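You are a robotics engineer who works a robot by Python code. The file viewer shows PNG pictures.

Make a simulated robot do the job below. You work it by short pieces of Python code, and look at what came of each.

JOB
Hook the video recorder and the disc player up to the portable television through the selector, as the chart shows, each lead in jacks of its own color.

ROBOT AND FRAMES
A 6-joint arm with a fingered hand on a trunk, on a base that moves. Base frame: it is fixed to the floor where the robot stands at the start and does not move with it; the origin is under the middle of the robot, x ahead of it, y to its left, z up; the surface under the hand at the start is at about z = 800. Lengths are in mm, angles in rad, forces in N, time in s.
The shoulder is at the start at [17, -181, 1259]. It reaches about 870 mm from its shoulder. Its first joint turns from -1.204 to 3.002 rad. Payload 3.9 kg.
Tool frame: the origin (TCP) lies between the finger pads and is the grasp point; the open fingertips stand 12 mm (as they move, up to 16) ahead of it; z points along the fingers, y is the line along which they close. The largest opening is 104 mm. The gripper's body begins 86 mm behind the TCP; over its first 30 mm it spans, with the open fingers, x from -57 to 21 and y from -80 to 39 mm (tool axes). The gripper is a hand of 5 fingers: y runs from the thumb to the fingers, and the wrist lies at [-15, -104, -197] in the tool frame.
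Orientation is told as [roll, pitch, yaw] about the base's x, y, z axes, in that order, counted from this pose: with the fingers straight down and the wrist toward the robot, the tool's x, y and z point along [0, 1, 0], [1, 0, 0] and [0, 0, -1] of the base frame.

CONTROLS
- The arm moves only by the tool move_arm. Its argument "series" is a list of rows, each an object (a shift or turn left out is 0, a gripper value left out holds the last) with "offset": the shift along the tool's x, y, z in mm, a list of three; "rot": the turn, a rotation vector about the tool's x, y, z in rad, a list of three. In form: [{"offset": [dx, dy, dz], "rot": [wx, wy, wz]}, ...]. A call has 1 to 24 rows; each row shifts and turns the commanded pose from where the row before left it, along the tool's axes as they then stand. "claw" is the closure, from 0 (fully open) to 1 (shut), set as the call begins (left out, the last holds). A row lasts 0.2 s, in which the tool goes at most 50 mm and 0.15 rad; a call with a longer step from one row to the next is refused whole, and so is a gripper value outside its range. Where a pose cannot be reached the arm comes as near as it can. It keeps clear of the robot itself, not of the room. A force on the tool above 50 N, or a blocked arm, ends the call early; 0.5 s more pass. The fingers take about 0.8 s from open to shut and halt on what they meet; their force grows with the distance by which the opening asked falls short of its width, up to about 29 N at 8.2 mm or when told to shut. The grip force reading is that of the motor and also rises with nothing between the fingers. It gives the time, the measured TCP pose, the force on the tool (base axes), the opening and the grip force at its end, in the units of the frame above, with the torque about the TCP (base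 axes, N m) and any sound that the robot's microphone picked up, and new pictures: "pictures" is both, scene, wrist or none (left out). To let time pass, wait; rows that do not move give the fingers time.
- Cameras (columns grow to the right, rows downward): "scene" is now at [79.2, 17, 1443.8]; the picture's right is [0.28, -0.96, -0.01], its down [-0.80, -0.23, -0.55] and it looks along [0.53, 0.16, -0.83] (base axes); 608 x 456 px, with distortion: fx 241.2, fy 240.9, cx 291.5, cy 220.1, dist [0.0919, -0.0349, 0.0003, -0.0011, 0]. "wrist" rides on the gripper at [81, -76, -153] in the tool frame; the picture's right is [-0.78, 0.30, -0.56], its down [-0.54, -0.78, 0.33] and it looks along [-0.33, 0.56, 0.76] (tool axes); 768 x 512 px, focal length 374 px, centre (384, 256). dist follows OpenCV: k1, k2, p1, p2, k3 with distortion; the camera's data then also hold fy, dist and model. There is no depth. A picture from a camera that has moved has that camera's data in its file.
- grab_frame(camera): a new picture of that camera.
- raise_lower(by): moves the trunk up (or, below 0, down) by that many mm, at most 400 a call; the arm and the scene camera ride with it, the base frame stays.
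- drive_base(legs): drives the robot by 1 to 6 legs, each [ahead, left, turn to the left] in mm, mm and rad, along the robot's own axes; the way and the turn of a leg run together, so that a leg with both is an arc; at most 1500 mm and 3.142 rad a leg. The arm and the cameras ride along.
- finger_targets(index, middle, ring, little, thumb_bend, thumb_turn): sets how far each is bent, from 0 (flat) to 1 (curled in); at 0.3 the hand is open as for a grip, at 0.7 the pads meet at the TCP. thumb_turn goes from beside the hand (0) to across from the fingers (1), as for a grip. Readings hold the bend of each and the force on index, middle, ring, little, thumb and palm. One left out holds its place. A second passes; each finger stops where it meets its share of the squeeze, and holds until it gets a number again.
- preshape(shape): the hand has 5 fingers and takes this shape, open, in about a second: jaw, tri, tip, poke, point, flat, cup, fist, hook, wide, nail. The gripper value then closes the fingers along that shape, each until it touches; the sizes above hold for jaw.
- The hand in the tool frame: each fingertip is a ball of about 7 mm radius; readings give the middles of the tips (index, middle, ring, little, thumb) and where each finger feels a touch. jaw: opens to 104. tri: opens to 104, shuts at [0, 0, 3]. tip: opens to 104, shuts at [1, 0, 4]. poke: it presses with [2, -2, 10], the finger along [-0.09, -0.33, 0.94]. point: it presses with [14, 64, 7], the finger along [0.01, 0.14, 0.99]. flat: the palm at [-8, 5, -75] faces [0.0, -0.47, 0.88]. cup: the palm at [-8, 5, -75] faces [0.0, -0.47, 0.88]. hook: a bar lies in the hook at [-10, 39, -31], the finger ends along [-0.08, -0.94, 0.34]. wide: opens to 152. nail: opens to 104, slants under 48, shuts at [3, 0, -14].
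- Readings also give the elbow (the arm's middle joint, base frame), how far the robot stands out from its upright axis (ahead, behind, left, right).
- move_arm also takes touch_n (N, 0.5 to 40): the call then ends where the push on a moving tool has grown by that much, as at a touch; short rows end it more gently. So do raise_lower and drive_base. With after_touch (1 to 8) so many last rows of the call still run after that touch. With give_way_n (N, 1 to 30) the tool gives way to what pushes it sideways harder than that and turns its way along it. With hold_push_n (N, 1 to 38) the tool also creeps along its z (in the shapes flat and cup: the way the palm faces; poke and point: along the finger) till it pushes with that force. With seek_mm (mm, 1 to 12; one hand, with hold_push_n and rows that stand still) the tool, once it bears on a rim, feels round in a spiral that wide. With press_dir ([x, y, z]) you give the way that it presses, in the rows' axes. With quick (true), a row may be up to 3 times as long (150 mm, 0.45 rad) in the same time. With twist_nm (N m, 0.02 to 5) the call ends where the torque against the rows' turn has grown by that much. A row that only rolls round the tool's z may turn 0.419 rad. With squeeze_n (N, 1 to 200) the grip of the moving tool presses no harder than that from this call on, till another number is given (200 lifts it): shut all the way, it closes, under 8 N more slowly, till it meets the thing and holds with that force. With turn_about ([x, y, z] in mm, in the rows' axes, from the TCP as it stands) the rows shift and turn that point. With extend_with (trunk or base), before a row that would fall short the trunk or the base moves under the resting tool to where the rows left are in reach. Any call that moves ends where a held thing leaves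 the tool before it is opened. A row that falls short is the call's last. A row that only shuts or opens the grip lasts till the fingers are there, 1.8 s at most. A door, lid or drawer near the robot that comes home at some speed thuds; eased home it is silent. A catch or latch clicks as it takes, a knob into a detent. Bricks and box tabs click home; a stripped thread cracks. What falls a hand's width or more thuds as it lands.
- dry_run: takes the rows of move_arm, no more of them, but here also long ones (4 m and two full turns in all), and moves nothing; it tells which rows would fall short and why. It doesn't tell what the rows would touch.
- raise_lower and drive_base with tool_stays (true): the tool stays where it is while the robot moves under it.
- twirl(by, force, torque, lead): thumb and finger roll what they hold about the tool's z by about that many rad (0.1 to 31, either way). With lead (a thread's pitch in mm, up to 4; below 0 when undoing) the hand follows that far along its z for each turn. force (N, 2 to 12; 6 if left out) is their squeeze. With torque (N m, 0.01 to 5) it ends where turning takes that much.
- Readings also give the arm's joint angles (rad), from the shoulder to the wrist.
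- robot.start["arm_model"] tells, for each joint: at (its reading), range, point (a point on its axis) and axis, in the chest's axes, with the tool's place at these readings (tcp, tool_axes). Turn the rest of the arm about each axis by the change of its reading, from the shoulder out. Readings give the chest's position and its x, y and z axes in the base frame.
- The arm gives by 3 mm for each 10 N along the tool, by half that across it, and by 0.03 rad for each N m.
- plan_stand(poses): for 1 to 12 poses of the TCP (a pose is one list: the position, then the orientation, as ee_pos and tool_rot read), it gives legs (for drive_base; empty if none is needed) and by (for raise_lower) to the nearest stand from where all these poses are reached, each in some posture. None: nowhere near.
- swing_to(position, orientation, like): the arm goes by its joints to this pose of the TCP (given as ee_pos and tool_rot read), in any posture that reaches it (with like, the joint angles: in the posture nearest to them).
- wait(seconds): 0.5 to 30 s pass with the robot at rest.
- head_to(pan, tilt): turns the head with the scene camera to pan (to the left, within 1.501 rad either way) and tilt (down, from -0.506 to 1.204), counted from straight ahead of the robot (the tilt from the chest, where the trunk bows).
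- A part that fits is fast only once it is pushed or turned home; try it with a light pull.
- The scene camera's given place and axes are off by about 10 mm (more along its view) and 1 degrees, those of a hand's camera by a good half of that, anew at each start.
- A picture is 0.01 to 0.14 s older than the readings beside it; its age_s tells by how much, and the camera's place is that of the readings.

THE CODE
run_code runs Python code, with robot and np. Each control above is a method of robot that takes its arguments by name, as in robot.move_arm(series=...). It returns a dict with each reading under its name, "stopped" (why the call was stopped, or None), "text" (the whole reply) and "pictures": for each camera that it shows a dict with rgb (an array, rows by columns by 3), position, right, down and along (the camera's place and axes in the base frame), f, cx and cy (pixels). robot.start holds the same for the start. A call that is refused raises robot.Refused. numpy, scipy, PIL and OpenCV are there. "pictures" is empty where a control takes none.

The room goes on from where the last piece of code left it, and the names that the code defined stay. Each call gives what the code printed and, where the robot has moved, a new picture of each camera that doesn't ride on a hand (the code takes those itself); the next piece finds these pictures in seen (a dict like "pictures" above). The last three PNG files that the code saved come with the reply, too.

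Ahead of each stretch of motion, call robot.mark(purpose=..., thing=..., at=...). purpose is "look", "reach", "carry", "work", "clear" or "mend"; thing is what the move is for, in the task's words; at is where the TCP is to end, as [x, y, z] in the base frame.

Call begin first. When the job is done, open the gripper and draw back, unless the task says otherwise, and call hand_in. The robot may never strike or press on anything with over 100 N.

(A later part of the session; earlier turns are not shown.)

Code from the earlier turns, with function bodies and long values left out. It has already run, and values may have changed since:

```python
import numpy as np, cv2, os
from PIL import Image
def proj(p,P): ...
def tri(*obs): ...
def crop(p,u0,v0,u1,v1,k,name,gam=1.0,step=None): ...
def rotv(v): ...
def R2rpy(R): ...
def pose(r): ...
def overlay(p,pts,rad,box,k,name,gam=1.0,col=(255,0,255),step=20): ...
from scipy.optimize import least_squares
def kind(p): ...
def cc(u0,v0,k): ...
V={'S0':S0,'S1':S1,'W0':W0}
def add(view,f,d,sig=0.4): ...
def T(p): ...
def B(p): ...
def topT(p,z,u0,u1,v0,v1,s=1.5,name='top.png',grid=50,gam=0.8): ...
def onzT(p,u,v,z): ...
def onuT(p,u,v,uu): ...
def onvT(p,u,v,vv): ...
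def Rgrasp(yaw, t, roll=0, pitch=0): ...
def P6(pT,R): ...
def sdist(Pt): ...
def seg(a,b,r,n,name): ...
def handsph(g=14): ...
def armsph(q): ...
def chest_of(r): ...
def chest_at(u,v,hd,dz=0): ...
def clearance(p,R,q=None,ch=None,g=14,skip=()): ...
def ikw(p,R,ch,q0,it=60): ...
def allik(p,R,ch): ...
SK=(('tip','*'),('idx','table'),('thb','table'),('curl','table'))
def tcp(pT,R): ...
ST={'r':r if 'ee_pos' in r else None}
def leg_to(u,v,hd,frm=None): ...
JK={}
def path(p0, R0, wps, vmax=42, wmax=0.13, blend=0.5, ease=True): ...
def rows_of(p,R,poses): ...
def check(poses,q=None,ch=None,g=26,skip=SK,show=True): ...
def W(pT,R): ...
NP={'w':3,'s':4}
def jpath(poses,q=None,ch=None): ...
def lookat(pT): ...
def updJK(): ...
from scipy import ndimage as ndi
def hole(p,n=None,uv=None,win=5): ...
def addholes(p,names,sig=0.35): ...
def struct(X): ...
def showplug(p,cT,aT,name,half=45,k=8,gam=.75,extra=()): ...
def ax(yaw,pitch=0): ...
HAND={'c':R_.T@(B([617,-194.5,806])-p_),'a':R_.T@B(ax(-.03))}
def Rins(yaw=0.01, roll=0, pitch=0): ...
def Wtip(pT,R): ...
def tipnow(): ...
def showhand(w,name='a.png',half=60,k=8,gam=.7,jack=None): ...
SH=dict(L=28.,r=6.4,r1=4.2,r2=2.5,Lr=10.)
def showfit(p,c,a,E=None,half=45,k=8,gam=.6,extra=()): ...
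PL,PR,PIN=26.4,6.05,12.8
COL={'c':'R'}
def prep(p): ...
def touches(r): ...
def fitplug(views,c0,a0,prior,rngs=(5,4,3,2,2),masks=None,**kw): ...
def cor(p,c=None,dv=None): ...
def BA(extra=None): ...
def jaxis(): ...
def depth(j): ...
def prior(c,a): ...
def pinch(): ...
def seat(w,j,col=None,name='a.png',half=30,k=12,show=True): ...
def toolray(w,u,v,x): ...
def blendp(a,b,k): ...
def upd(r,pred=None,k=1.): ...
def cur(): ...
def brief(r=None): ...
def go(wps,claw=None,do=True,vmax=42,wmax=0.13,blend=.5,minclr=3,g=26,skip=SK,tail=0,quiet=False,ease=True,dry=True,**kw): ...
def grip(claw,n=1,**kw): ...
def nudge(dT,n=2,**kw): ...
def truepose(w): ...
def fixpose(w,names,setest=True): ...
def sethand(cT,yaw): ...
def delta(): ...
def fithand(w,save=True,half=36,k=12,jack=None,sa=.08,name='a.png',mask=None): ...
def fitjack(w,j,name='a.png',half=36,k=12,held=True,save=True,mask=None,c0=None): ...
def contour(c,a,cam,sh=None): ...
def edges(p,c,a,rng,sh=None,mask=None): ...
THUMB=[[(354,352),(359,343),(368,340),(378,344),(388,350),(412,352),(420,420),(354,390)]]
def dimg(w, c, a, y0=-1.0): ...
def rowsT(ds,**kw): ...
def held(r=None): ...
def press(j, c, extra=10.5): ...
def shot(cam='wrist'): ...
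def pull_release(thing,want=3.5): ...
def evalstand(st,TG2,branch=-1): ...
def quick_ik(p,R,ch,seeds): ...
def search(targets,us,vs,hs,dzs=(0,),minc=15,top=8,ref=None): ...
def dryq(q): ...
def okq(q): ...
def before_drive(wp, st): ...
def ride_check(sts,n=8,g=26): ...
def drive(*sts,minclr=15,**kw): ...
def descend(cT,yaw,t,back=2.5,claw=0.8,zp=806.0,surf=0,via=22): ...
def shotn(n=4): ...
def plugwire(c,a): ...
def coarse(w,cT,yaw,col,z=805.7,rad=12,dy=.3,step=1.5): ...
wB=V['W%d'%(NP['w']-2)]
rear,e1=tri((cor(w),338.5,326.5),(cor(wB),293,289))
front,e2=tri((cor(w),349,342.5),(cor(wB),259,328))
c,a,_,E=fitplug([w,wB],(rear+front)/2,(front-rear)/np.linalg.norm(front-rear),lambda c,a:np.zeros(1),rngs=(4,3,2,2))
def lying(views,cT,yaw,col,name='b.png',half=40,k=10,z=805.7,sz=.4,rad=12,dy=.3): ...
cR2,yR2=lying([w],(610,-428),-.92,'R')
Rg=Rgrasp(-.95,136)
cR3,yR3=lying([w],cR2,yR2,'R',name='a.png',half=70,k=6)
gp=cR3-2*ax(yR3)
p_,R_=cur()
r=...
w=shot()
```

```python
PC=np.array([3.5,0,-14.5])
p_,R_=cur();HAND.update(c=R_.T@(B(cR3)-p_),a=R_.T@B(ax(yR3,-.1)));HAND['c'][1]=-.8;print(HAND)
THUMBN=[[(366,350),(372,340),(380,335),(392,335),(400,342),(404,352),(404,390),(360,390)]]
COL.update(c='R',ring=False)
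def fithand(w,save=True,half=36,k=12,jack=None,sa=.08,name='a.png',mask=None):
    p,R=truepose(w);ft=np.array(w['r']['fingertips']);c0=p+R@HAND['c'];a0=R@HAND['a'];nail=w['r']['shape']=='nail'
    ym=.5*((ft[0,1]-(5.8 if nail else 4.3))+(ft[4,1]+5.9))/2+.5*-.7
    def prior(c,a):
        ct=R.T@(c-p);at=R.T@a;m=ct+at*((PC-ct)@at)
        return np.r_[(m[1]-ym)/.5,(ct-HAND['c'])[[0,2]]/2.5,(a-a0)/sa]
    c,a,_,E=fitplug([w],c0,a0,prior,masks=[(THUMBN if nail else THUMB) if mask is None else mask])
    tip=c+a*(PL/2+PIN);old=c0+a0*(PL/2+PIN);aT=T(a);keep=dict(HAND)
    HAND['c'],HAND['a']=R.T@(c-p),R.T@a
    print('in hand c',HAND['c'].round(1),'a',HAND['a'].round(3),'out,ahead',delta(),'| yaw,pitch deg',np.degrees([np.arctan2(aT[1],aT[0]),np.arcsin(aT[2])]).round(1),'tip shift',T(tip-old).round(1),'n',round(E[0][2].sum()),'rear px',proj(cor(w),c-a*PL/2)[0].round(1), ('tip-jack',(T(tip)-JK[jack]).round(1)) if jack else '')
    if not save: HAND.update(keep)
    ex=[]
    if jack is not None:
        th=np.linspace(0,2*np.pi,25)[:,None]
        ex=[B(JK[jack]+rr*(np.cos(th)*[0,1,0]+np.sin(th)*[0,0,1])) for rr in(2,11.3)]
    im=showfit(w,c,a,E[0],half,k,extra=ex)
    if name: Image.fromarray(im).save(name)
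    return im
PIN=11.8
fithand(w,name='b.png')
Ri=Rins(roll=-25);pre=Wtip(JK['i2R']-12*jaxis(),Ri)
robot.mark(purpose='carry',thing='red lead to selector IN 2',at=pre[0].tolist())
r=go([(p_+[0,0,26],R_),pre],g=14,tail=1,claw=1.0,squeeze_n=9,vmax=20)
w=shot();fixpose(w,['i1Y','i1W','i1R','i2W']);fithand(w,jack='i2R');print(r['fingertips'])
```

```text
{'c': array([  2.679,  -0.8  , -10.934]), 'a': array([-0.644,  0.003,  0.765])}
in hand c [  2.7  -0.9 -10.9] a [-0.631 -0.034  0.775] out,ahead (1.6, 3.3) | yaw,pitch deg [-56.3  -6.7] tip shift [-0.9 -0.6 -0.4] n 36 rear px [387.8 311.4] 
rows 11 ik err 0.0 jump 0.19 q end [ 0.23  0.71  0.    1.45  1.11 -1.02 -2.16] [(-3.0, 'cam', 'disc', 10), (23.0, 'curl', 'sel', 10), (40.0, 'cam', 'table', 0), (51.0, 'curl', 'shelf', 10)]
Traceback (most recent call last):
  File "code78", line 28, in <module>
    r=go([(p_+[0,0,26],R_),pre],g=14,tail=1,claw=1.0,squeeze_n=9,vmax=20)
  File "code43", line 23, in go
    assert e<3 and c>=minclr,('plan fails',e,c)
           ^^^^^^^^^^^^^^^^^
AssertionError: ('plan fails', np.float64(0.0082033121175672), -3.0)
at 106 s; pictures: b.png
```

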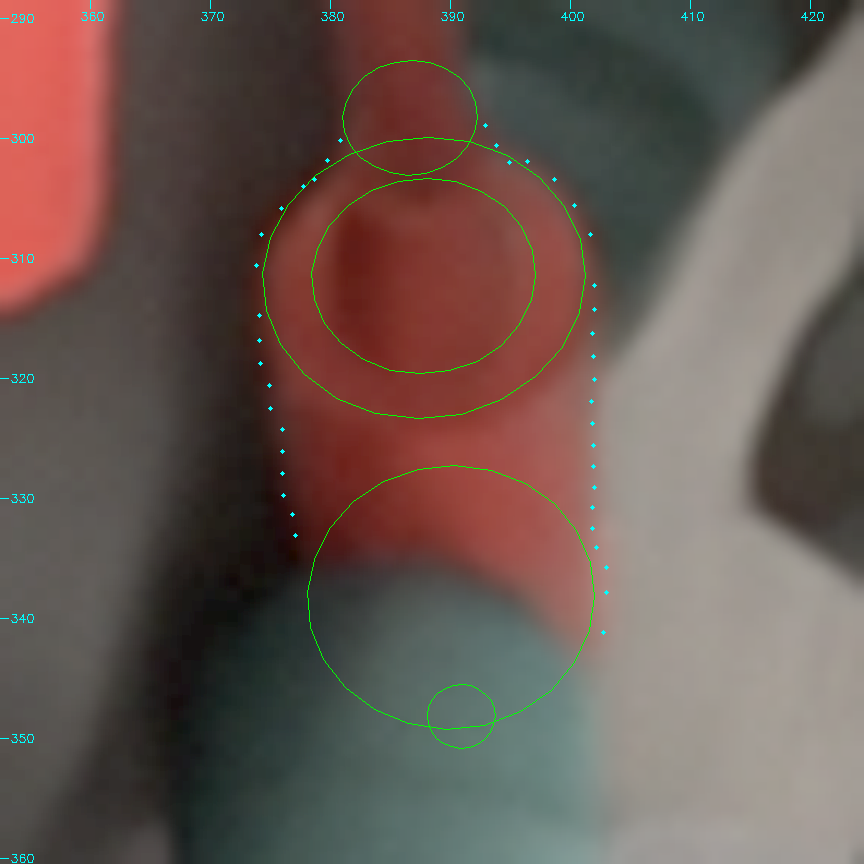

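```python
Ri=Rins(roll=-40);pre=Wtip(JK['i2R']-12*jaxis(),Ri)
r=go([(p_+[0,0,26],R_),pre],g=14,tail=1,claw=1.0,squeeze_n=9,vmax=20)
w=shot();fixpose(w,['i1Y','i1W','i1R','i2W']);fithand(w,jack='i2R');print(r['fingertips'])
crop(w,0,0,768,512,2,'b.png',gam=.8,step=50);
```

```text
rows 12 ik err 0.0 jump 0.17 q end [ 0.22  0.6   0.    1.52  0.72 -1.07 -2.12] [(21.0, 'cam', 'disc', 10), (23.0, 'curl', 'sel', 5), (40.0, 'cam', 'table', 0), (52.0, 'curl', 'shelf', 3)]
t 109.1 | pinch [ 635.  -395.2  840.9] F [ 0.5  0.4 -0.5] gap 8.5 grip 3.8 ff [4.0, 0.1, 0.0, 0.1, 3.7, 0.0] q [ 0.22  0.6   1.54  0.71 -1.08 -2.11]
   >> touch: [[4.0, 5.4, -13.6], -, -, -, [1.7, -7.3, -11.4]]
fixpose ['i1Y', 'i1W', 'i1R'] before 2.3 after 1.3 tcp shift [0.2 0.3 0.8] vs est [0.1 0.1 0.6]
in hand c [  4.2  -1.1 -13. ] a [-0.519 -0.119  0.846] out,ahead (1.4, 1.0) | yaw,pitch deg [-8.5 -3. ] tip shift [-2.9 -3.9 -0.9] n 35 rear px [393.2 310.6] ('tip-jack', array([-15.1,  -5.5,  -2.2]))
[[2.7, 10.0, -13.5], [-7.5, -2.3, -54.8], [-25.1, -5.0, -62.3], [-36.4, -6.2, -68.0], [3.0, -13.3, -14.4]]
at 109 s; pictures: scene, a.png, b.png
```

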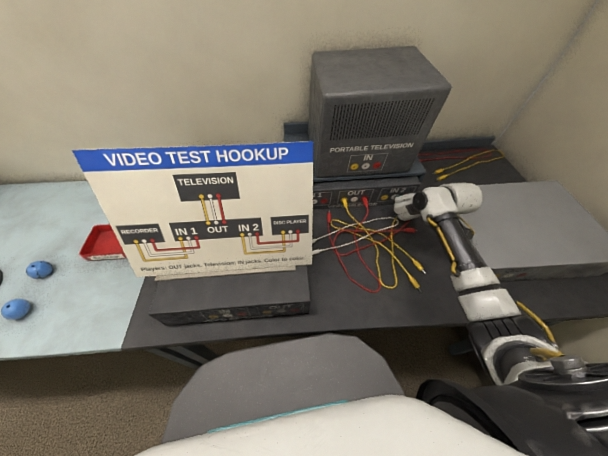

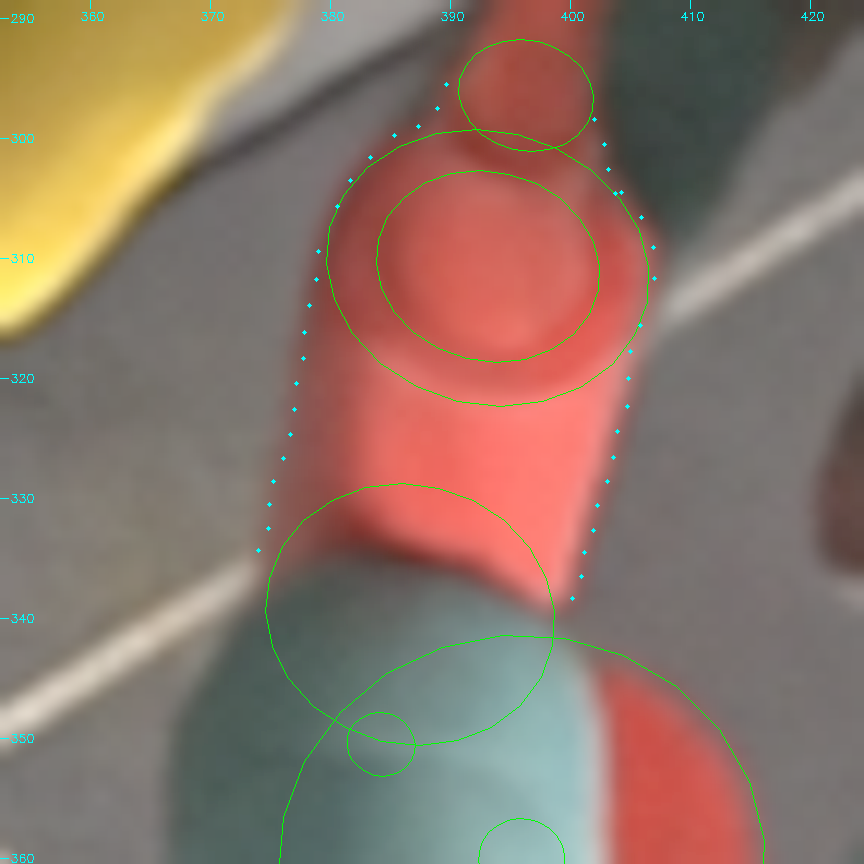

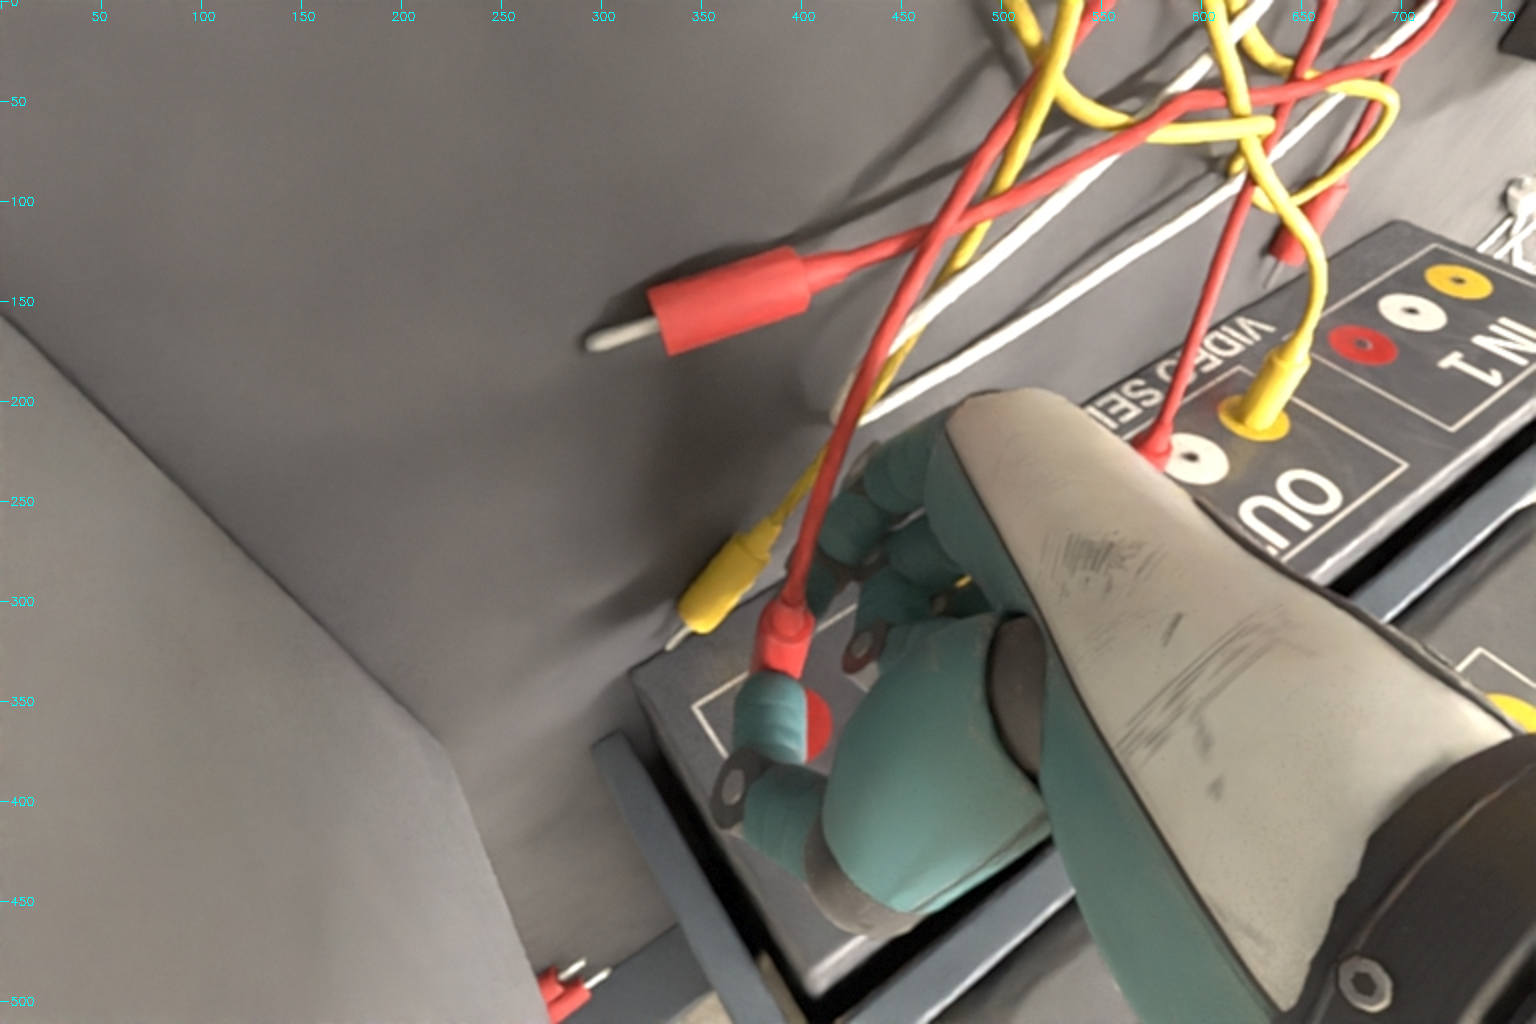

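```python
def Rins(yaw=0.01,roll=0,pitch=0):
    a=HAND['a'];t=np.degrees(np.arctan2(a[2],a[0]));R=Rgrasp(yaw,t,roll,pitch)
    d=B(ax(yaw,np.radians(pitch)));b=R@a;k=np.cross(b,d)
    return rotv(k/max(np.linalg.norm(k),1e-9)*np.arcsin(np.linalg.norm(k)))@R
for ro in(-40,-50,-60):
  for yw in(0.01,-0.04):
    Ri=Rins(yw,ro);p,R=Wtip(JK['i2R']+12*jaxis(),Ri);q,e=ikw(p,R,chest_of(ST['r']),ST['r']['joint angles']);p2=Wtip(JK['i2R']-6*jaxis(),Ri)[0]
    print(ro,yw,q.round(2),clearance(p,R,q,chest_of(ST['r']),14,(('tip','*'),))[:3],clearance(p2,R,None,None,14,(('tip','*'),))[:2])
```

```text
-40 0.01 [ 0.31  0.6   0.    1.39  0.88 -1.05 -2.39] [(-1.0, 'thb', 'sel'), (3.0, 'cam', 'disc'), (21.0, 'idx', 'table')] [(3.0, 'cam', 'disc'), (17.0, 'thb', 'sel')]
-40 -0.04 [ 0.3   0.59  0.    1.41  0.82 -1.04 -2.32] [(-0.0, 'thb', 'sel'), (5.0, 'cam', 'disc'), (21.0, 'idx', 'table')] [(5.0, 'cam', 'disc'), (18.0, 'thb', 'sel')]
-50 0.01 [ 0.3   0.53  0.    1.43  0.63 -1.07 -2.38] [(-1.0, 'thb', 'sel'), (18.0, 'idx', 'table'), (19.0, 'cam', 'disc')] [(17.0, 'thb', 'sel'), (18.0, 'idx', 'table')]
-50 -0.04 [ 0.3   0.51  0.    1.43  0.57 -1.06 -2.32] [(-1.0, 'thb', 'sel'), (18.0, 'idx', 'table'), (23.0, 'cam', 'disc')] [(17.0, 'thb', 'sel'), (18.0, 'idx', 'table')]
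-60 0.01 [ 0.3   0.45  0.    1.43  0.39 -1.07 -2.4 ] [(-1.0, 'thb', 'sel'), (12.0, 'curl', 'table'), (27.0, 'thb', 'shelf')] [(12.0, 'curl', 'table'), (17.0, 'thb', 'sel')]
-60 -0.04 [ 0.3   0.43  0.    1.43  0.33 -1.07 -2.34] [(-1.0, 'thb', 'sel'), (12.0, 'curl', 'table'), (27.0, 'thb', 'shelf')] [(12.0, 'curl', 'table'), (17.0, 'thb', 'sel')]
at 109 s; pictures: none, as the robot has not moved
```

```python
_handsph_tip=handsph
def handsph(g=14):
    c,rad,nm=_handsph_tip(g)
    if ST.get('shape',ST['r']['shape'])!='nail': return c,rad,nm
    keep=[i for i,n in enumerate(nm) if n not in('tip','idx','thb')];h=g/2+6
    S=[(np.array([3,h,-14.]),7,'tip'),(np.array([3,-h,-15.]),7,'tip')]
    S+=seg([4,h+12,-23],[6,h+21,-46],8.5,3,'idx')+seg([6,h+21,-46],[9,32,-72],9.5,2,'idx')
    S+=seg([2,-h-12,-20],[2,-h-24,-25],9,2,'thb')+seg([2,-h-26,-42],[3,-38,-90],14,4,'thb')
    return np.vstack([c[keep],[s[0] for s in S]]),np.r_[rad[keep],[s[1] for s in S]],[nm[i] for i in keep]+[s[2] for s in S]
Ri=Rins(-0.02,-50)
r=go([Wtip(JK['i2R']-7*jaxis(),Ri)],vmax=6,wmax=.08,g=14,claw=1.0,squeeze_n=9)
w=shot();fixpose(w,['i1Y','i1W','i1R','oW']);fithand(w,jack='i2R');
```

```text
rows 4 ik err 0.0 jump 0.06 q end [ 0.22  0.55  0.    1.52  0.61 -1.06 -2.3 ] [(20.0, 'cam', 'disc', 0), (21.0, 'curl', 'sel', 2), (32.0, 'palm', 'table', 3)]
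t 110.7 | pinch [ 643.3 -393.   842.9] F [-0.4 -0.9  0.1] gap 8.5 grip 4.2 ff [3.6, 0.0, 0.1, 0.1, 3.3, 0.0] q [ 0.22  0.55  1.53  0.6  -1.07 -2.29]
   >> touch: [[4.0, 4.5, -13.7], -, -, -, [2.8, -7.1, -12.8]]
fixpose ['i1W', 'i1R', 'oW'] before 5.9 after 4.4 tcp shift [ 0.1 -0.1  1.2] vs est [ 0.4 -0.3  1.7]
in hand c [  6.1  -1.3 -12.9] a [-0.381 -0.179  0.907] out,ahead (3.0, 0.7) | yaw,pitch deg [-9.7 -2.7] tip shift [-1.3 -5.3 -2.1] n 35 rear px [397.  311.8] ('tip-jack', array([-7.6, -5.6, -0.1]))
at 111 s; pictures: scene, a.png
```

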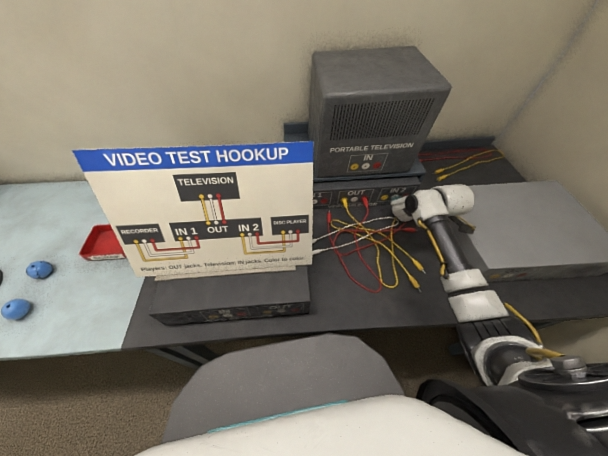

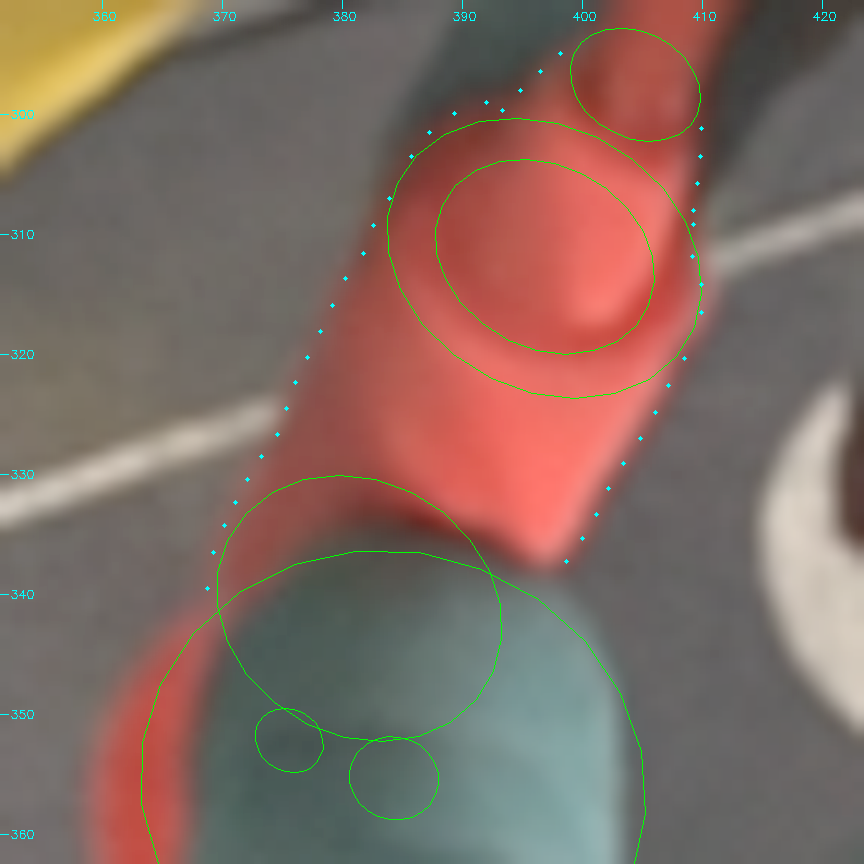

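```python
w['dv']=np.zeros(6)
overlay(cor(w),B(np.array([JK[n] for n in('i1Y','i1W','i1R','oY','oW','oR','i2Y','i2W','i2R')])),11.3,(320,150,768,420),3.4,'b.png',gam=.7);
```

```text
at 111 s; pictures: b.png
```

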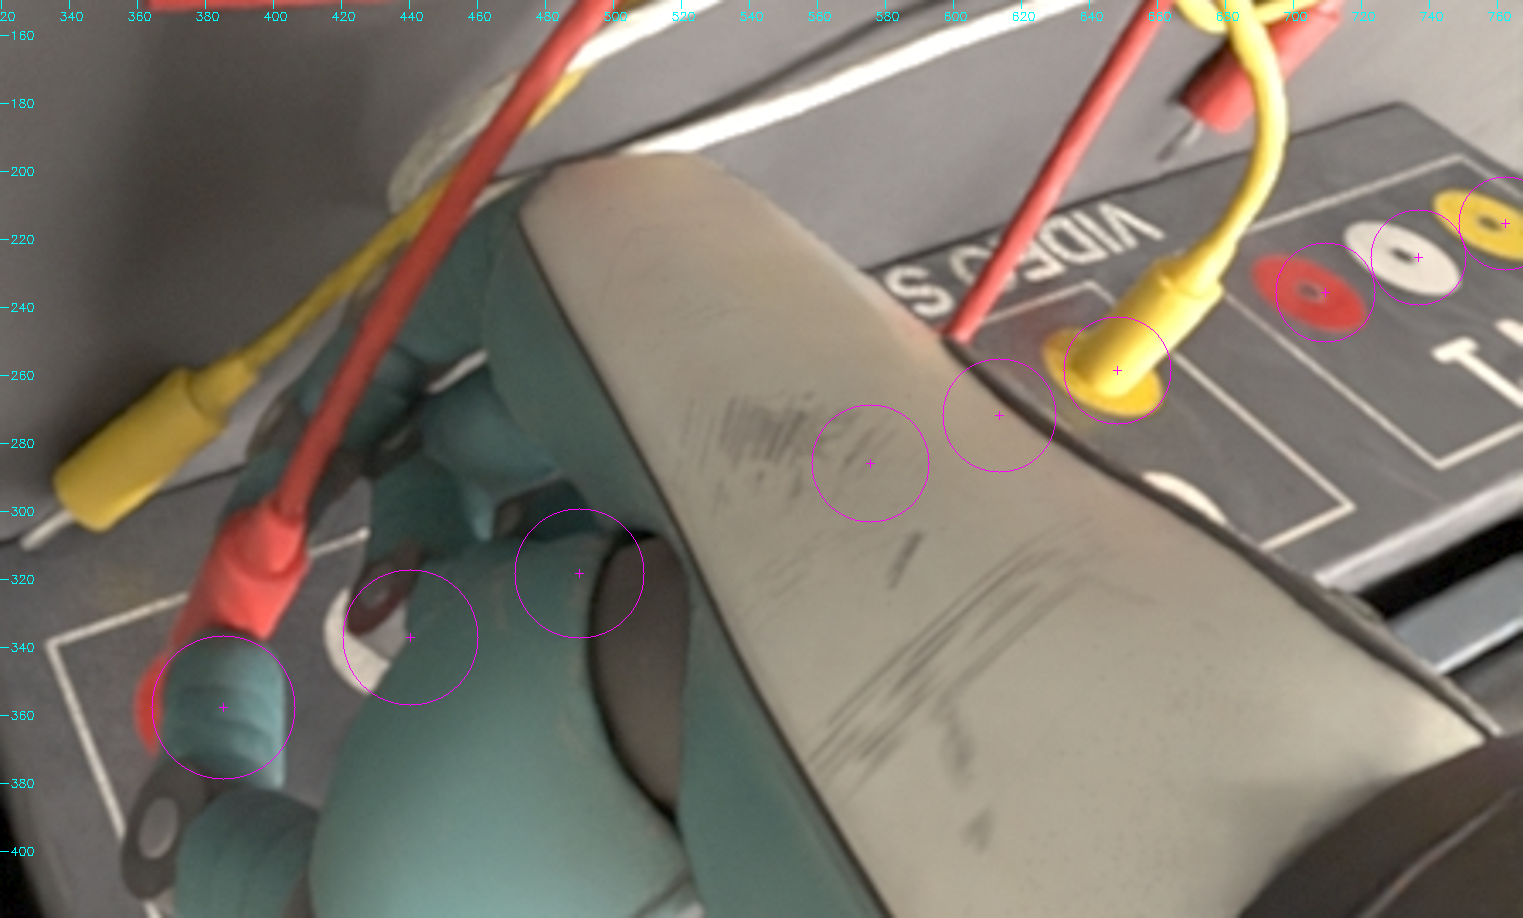

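```python
RR=11.3
HANDPOLY={'tip':[(372,305),(388,275),(415,243),(470,198),(515,190),(600,245),(768,365),(768,512),(565,512),(520,405),(440,437),(400,425),(355,405),(346,365),(360,340),(372,330)],
          'nail':[(385,305),(400,262),(430,215),(470,198),(515,190),(600,245),(768,365),(768,512),(565,512),(520,415),(440,470),(400,450),(348,425),(352,380),(364,345),(380,330)]}
def ringscore(w,col):
    k='ring'+col
    if k not in w:
        im=ndi.gaussian_filter(w['rgb'].astype(np.float32),(.5,.5,0));R_,G_,B_=im[...,0],im[...,1],im[...,2]
        w[k]=(R_-G_)/np.sqrt(R_+G_+20) if col=='R' else ((R_+G_)/2-B_)/np.sqrt(R_+G_+20) if col=='Y' else np.sqrt(np.minimum(R_,B_*1.25)+4)
    return w[k]
def ringpts(w,n,rng,dv):
    cp=cor(w,dv=dv);J=JK[n];th=np.linspace(0,2*np.pi,28,endpoint=False)[:,None];e=np.cos(th)*np.cross([0,0,1.],jaxis())+np.sin(th)*[0,0,1]
    X=B(J+RR*e)
    if ((X-cp['position'])@cp['along']).min()<40: return None
    uv=proj(cp,X);t=np.roll(uv,-1,0)-np.roll(uv,1,0);t/=np.linalg.norm(t,axis=1)[:,None];nn=np.c_[t[:,1],-t[:,0]];nn*=np.sign(((uv-uv.mean(0))*nn).sum(1))[:,None]
    s=np.arange(-rng-4,rng+4.01,.25);pts=uv[:,None]+nn[:,None]*s[None,:,None];f=lambda im:ndi.map_coordinates(im,[pts[...,1],pts[...,0]],order=1,mode='nearest')
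    pr=f(ringscore(w,n[-1]));G=pr[:,12:-20]-pr[:,20:-12];j=G.argmax(1);i=np.arange(len(j));sj=s[16:-16][j];E=uv+nn*sj[:,None]
    rgb=np.stack([f(w['rgb'][...,k].astype(np.float32)) for k in range(3)],-1);out=rgb[i,j+28];sat=(out.max(1)-out.min(1))/(out.max(1)+10)
    ok=(G[i,j]>1.3)&(j>0)&(j<G.shape[1]-1)&(sat<.22)&(out[:,1]<=out[:,0]+4)&(E[:,0]>5)&(E[:,0]<762)&(E[:,1]>5)&(E[:,1]<506)
    ins=rgb[i,j+4]
    if n[-1]=='W': ok&=((ins.max(1)-ins.min(1))/(ins.max(1)+10)<.25)
    poly=np.array(HANDPOLY[w['r']['shape']],np.float32);ok&=np.array([cv2.pointPolygonTest(poly,(float(x),float(y)),True)<-2 for x,y in E])
    return X[ok],E[ok],nn[ok]
def fixpose(w,names=None,setest=True,show=None,sig=(.9,.004)):
    if names is None:
        pz=T(pose(w['r'])[0]);names=[n for n in JK if (n[0] in 'iot' if pz[0]>450 else n[0] in 'dr')]
    dv=np.zeros(6)
    for rng in(6,4,2.5):
        D={n:ringpts(w,n,rng,dv) for n in names};D={n:d for n,d in D.items() if d is not None and len(d[0])>=3}
        if not D: print('fixpose: no rings');return
        X,E,N=[np.vstack([d[k] for d in D.values()]) for k in range(3)];cl=np.concatenate([['YWR'.index(n[-1])]*len(d[0]) for n,d in D.items()])
        def f(x):
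            e=(((proj(cor(w,dv=x[:6]),X)-E)*N).sum(1)+x[6:][cl])/.7
            return np.r_[np.sign(e)*np.sqrt(np.log1p(e*e))*.7,x[:6]/([sig[0]]*3+[sig[1]]*3),x[6:]/.5]
        s=least_squares(f,np.r_[dv,0,0,0],x_scale=[1,1,1,.003,.003,.003,1,1,1]);dv=s.x[:6]
    w['dv']=dv;tp=truepose(w);res=((proj(cor(w),X)-E)*N).sum(1)
    print('fixpose',{n:len(d[0]) for n,d in D.items()},'med',np.median(np.abs(res)).round(2),'tcp shift',T(tp[0]-pose(w['r'])[0]).round(1),'vs est',T(tp[0]-cur()[0]).round(1))
    if setest: ST['est']=blendp(cur(),tp,.8)
    if show:
        im=np.ascontiguousarray(crop(w,0,0,768,512,2,None,.8))
        for x,y in E: cv2.circle(im,(int((x+.5)*2),int((y+.5)*2)),2,(0,255,255),-1)
        Image.fromarray(im).save(show)
ST['est']=pose(ST['r'])
fixpose(w,show='b.png');fithand(w,jack='i2R');
```

```text
fixpose {'i1Y': 16, 'i1W': 28, 'i1R': 28, 'oY': 11} med 0.74 tcp shift [-0.5  1.5  0.8] vs est [-0.5  1.5  0.8]
in hand c [  6.1  -1.3 -12.9] a [-0.376 -0.199  0.905] out,ahead (3.0, 0.7) | yaw,pitch deg [-10.8  -2. ] tip shift [-0.  -0.4  0.4] n 35 rear px [397.1 311.5] ('tip-jack', array([-8.3, -4.5, -0.2]))
at 111 s; pictures: b.png, a.png
```

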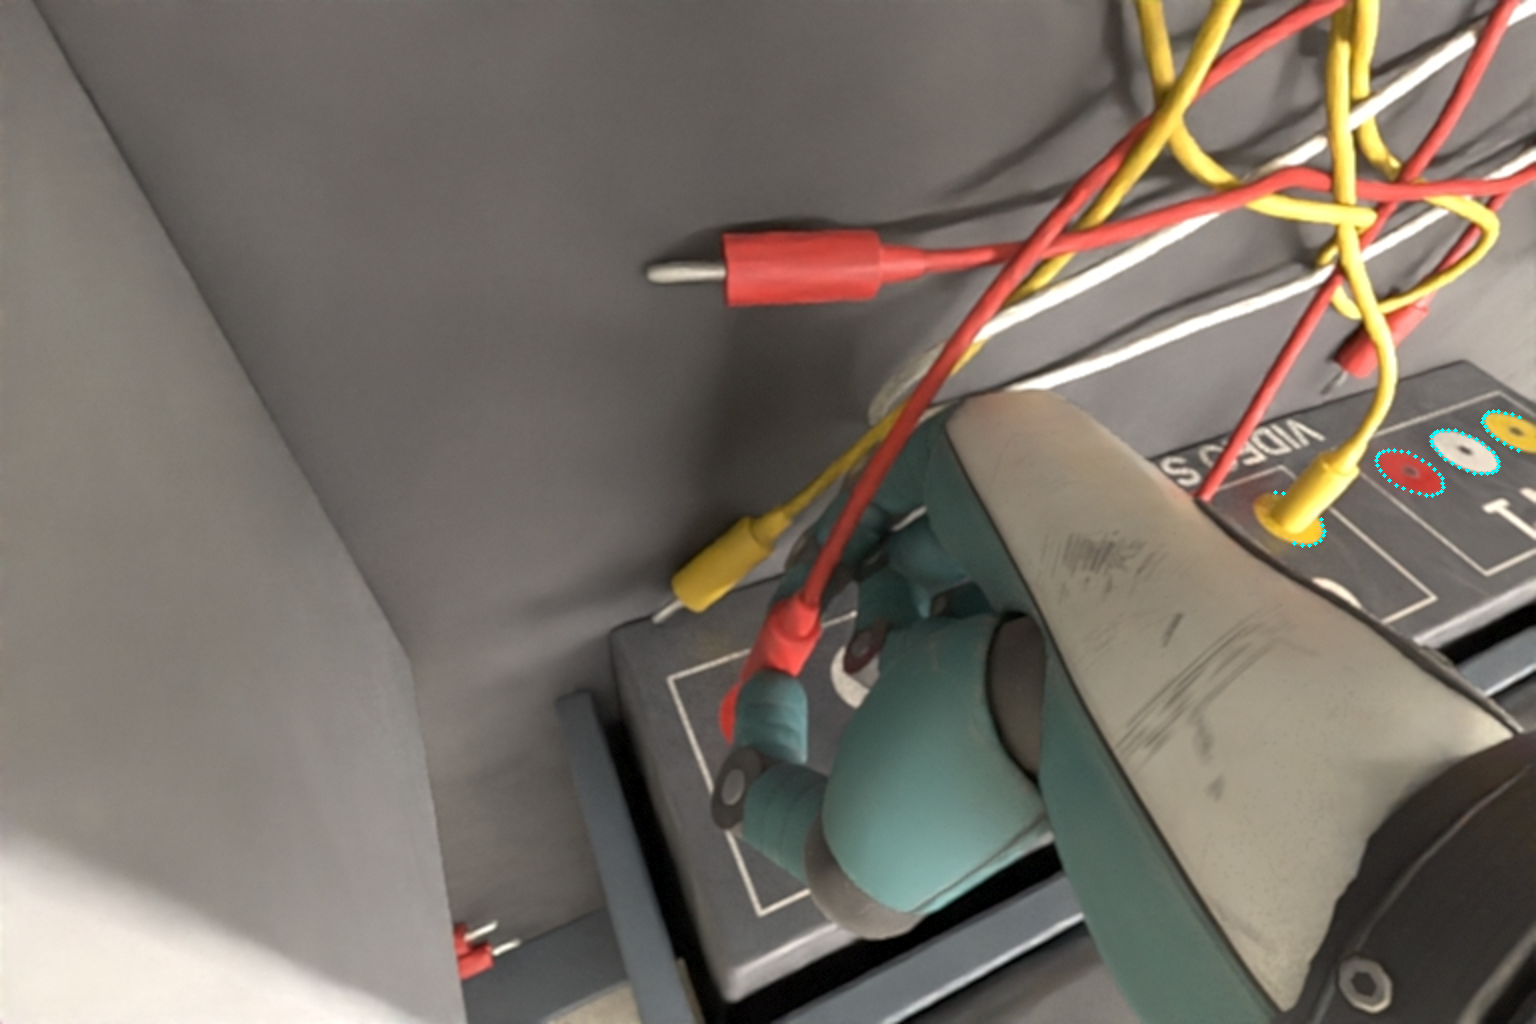

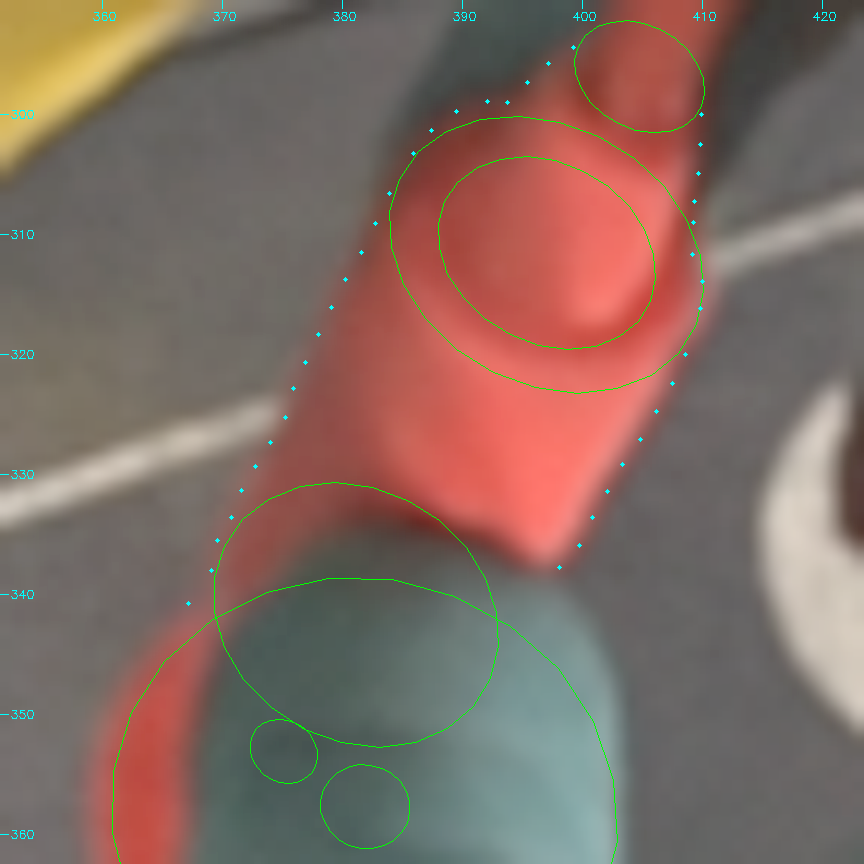

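```python
SH.update(Lr=9.5,r1=3.8);PIN=12.2
HANDPOLY['nail']=[(385,305),(400,262),(430,215),(470,198),(515,190),(600,245),(768,365),(768,512),(565,512),(520,415),(440,470),(400,450),(352,415),(356,385),(367,372),(367,348),(380,333)]
p_,R_=cur();t0_=tipnow()+[0,.8,.5]
mv=lambda d:(p_+B(JK['i2R']+d-t0_),R_)
robot.mark(purpose='work',thing='red lead into selector IN 2',at=mv(12*jaxis())[0].tolist())
r=go([mv(-4*jaxis()),mv(5.5*jaxis())],vmax=3,g=14,touch_n=2,blend=.2,minclr=0)
w=shot();fixpose(w);fithand(w,jack='i2R');
```

```text
rows 7 ik err 0.0 jump 0.01 q end [ 0.27  0.52  0.    1.47  0.6  -1.07 -2.32] [(8.0, 'curl', 'sel', 6), (22.0, 'cam', 'disc', 0), (33.0, 'palm', 'table', 1)]
t 112.9 | pinch [ 651.1 -387.8  839.9] F [-0.5  0.9 -0.4] gap 7.5 grip 5.3 ff [4.0, 0.1, 0.0, 0.0, 3.7, 0.1] q [ 0.25  0.52  1.5   0.58 -1.08 -2.3 ]
   >> touch: [[3.3, 5.0, -13.4], -, -, -, [4.5, -6.5, -12.1]]
   >> stopped in row 6: the force on the tool changed by as much as was asked; the commanded pose now lies on the row's line, as far along as the tool got
   miss [-5.1 -0.1 -3.5]
fixpose {'i1Y': 14, 'i1W': 28, 'i1R': 28, 'oY': 13, 'i2R': 10} med 0.74 tcp shift [-0.4  1.7 -0. ] vs est [-0.4  1.7 -0. ]
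in hand c [  4.3  -1.6 -12.5] a [-0.273 -0.177  0.946] out,ahead (1.3, 1.9) | yaw,pitch deg [-15.1  -7. ] tip shift [ 0.7 -0.9 -1.2] n 34 rear px [398.8 311.2] ('tip-jack', array([ 0.8, -0. , -5.3]))
at 113 s; pictures: scene, a.png
```

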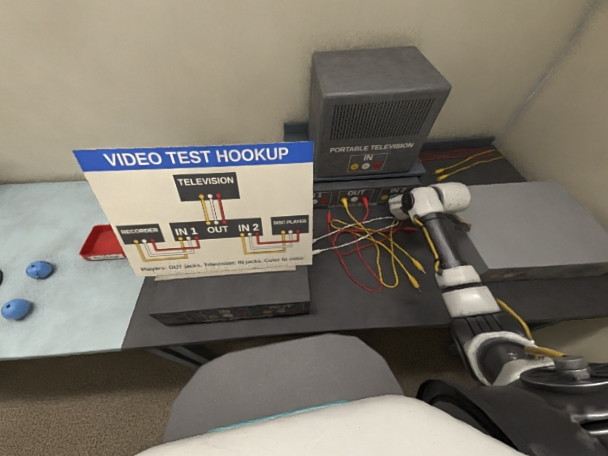

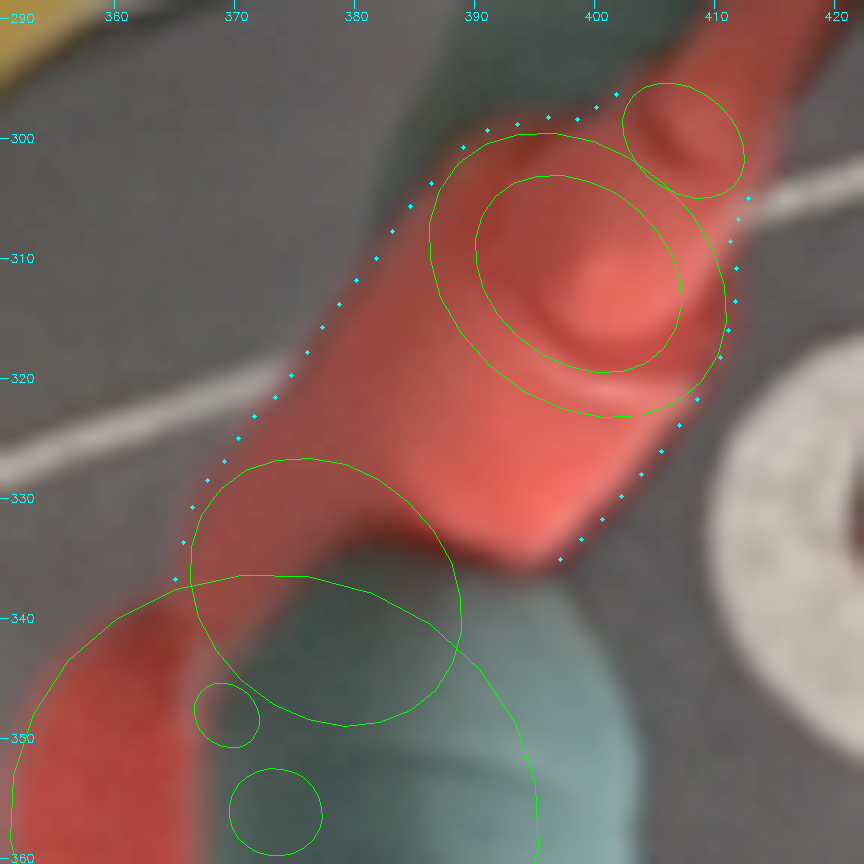

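```python
import inspect, time
print(ST['r']['text'])
w=shot();s=shot('scene')
crop(w,0,0,768,512,1.5,'a.png',.8)
crop(s,0,0,608,456,2,'b.png',.8)
```

```text
t: 112.9
ee_pos: [741.1, -213.8, 835.6]
tool_rot: [-0.88, 0.862, 1.983]
force: [-0.7, 0.8, -0.4]
moment: [0.01, -0.02, 0.0]
finger_gap: 7.5
finger_force: 5.3
shape: nail
bend: [0.74, 0.99, 1.0, 1.0, 0.5, 1.0]
finger forces: [4.0, 0.1, 0.0, 0.0, 3.7, 0.1]
fingertips: [[4.0, 10.2, -12.6], [-7.4, -3.1, -56.5], [-25.3, -4.5, -63.4], [-36.8, -6.0, -69.0], [4.1, -13.4, -15.8]]
touch: [[3.3, 5.0, -13.4], -, -, -, [4.5, -6.5, -12.1]]
joint angles: [0.253, 0.522, 0.0, 1.504, 0.583, -1.08, -2.302]
elbow: [281.2, -257.9, 987.0]
joints allow a turn about the tool's z of: [1.222, -1.047]
trunk travel left (down, up): [-363.0, 94.0]
robot x, y, heading: [57.5, 28.0, 0.356]
stands out: [560.0, 315.0, 284.0, 492.0]
chest position: [38.7, 15.2, 1260.9]
chest axes: [[0.9368, 0.3489, -0.0258], [-0.3489, 0.9371, 0.0034], [0.0254, 0.0059, 0.9997]]
head pan, tilt: [-0.152, 0.901]
stopped in row 6: the force on the tool changed by as much as was asked; the commanded pose now lies on the row's line, as far along as the tool got
at 115 s; pictures: a.png, b.png
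```

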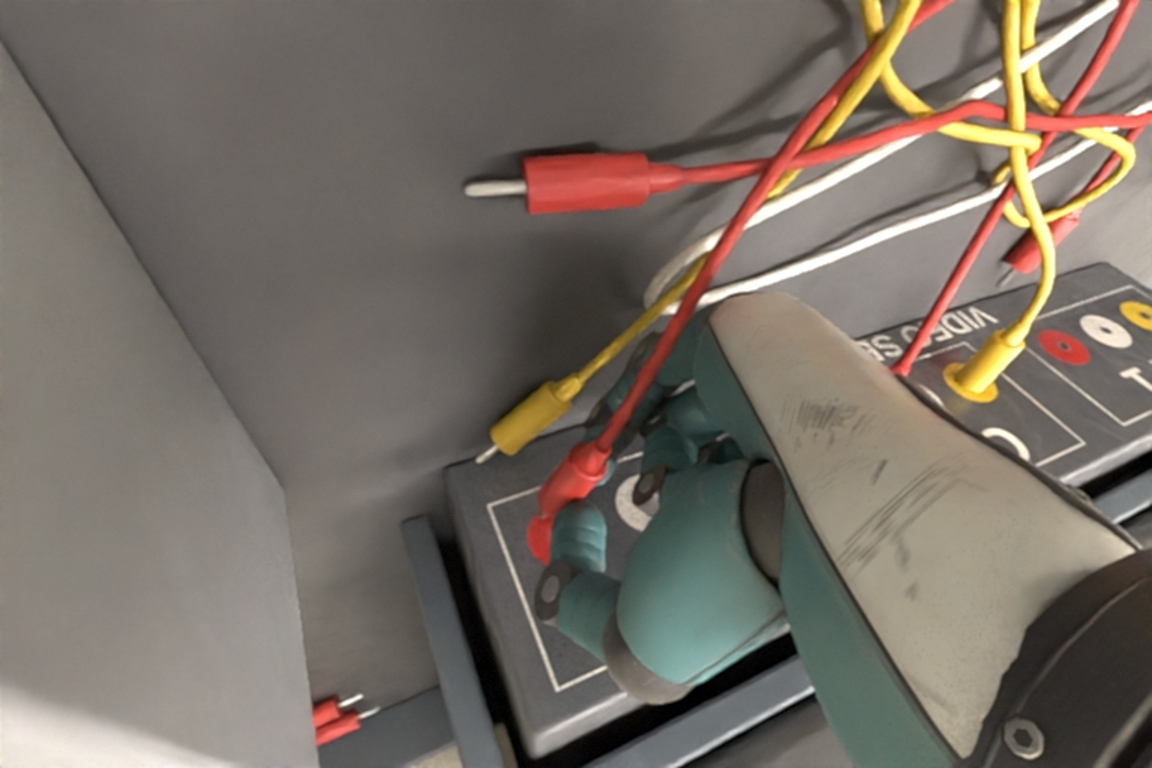

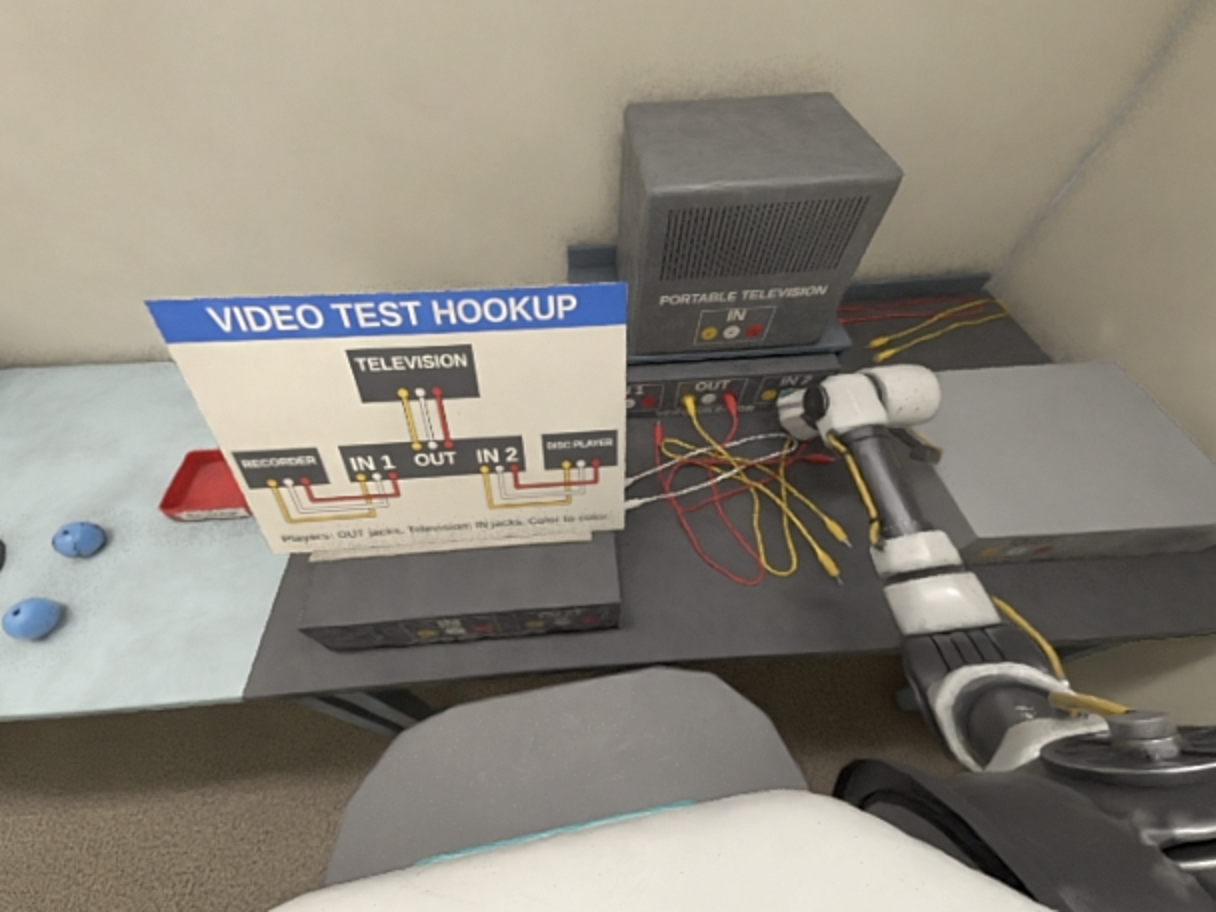

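```python
COL.update(c='R',ring=True)
fixpose(w)
fithand(w,jack='i2R')
print(depth('i2R'),pinch())
crop(w,330,270,440,400,8,'b.png',.7);
```

```text
fixpose {'i1Y': 14, 'i1W': 28, 'i1R': 28, 'oY': 12, 'i2R': 8} med 0.53 tcp shift [-0.3  1.7  0.1] vs est [0.  0.4 0.1]
in hand c [  8.5  -1.3 -11.6] a [-0.244 -0.16   0.956] out,ahead (5.5, 1.7) | yaw,pitch deg [-16.   -8.8] tip shift [-1.8 -3.3 -3.5] n 37 rear px [391.5 307.7] ('tip-jack', array([-0.9, -3.3, -8.6]))
[-0.9 -3.4 -8.6] [ 650.867 -386.156  839.917]
at 115 s; pictures: a.png, b.png
```

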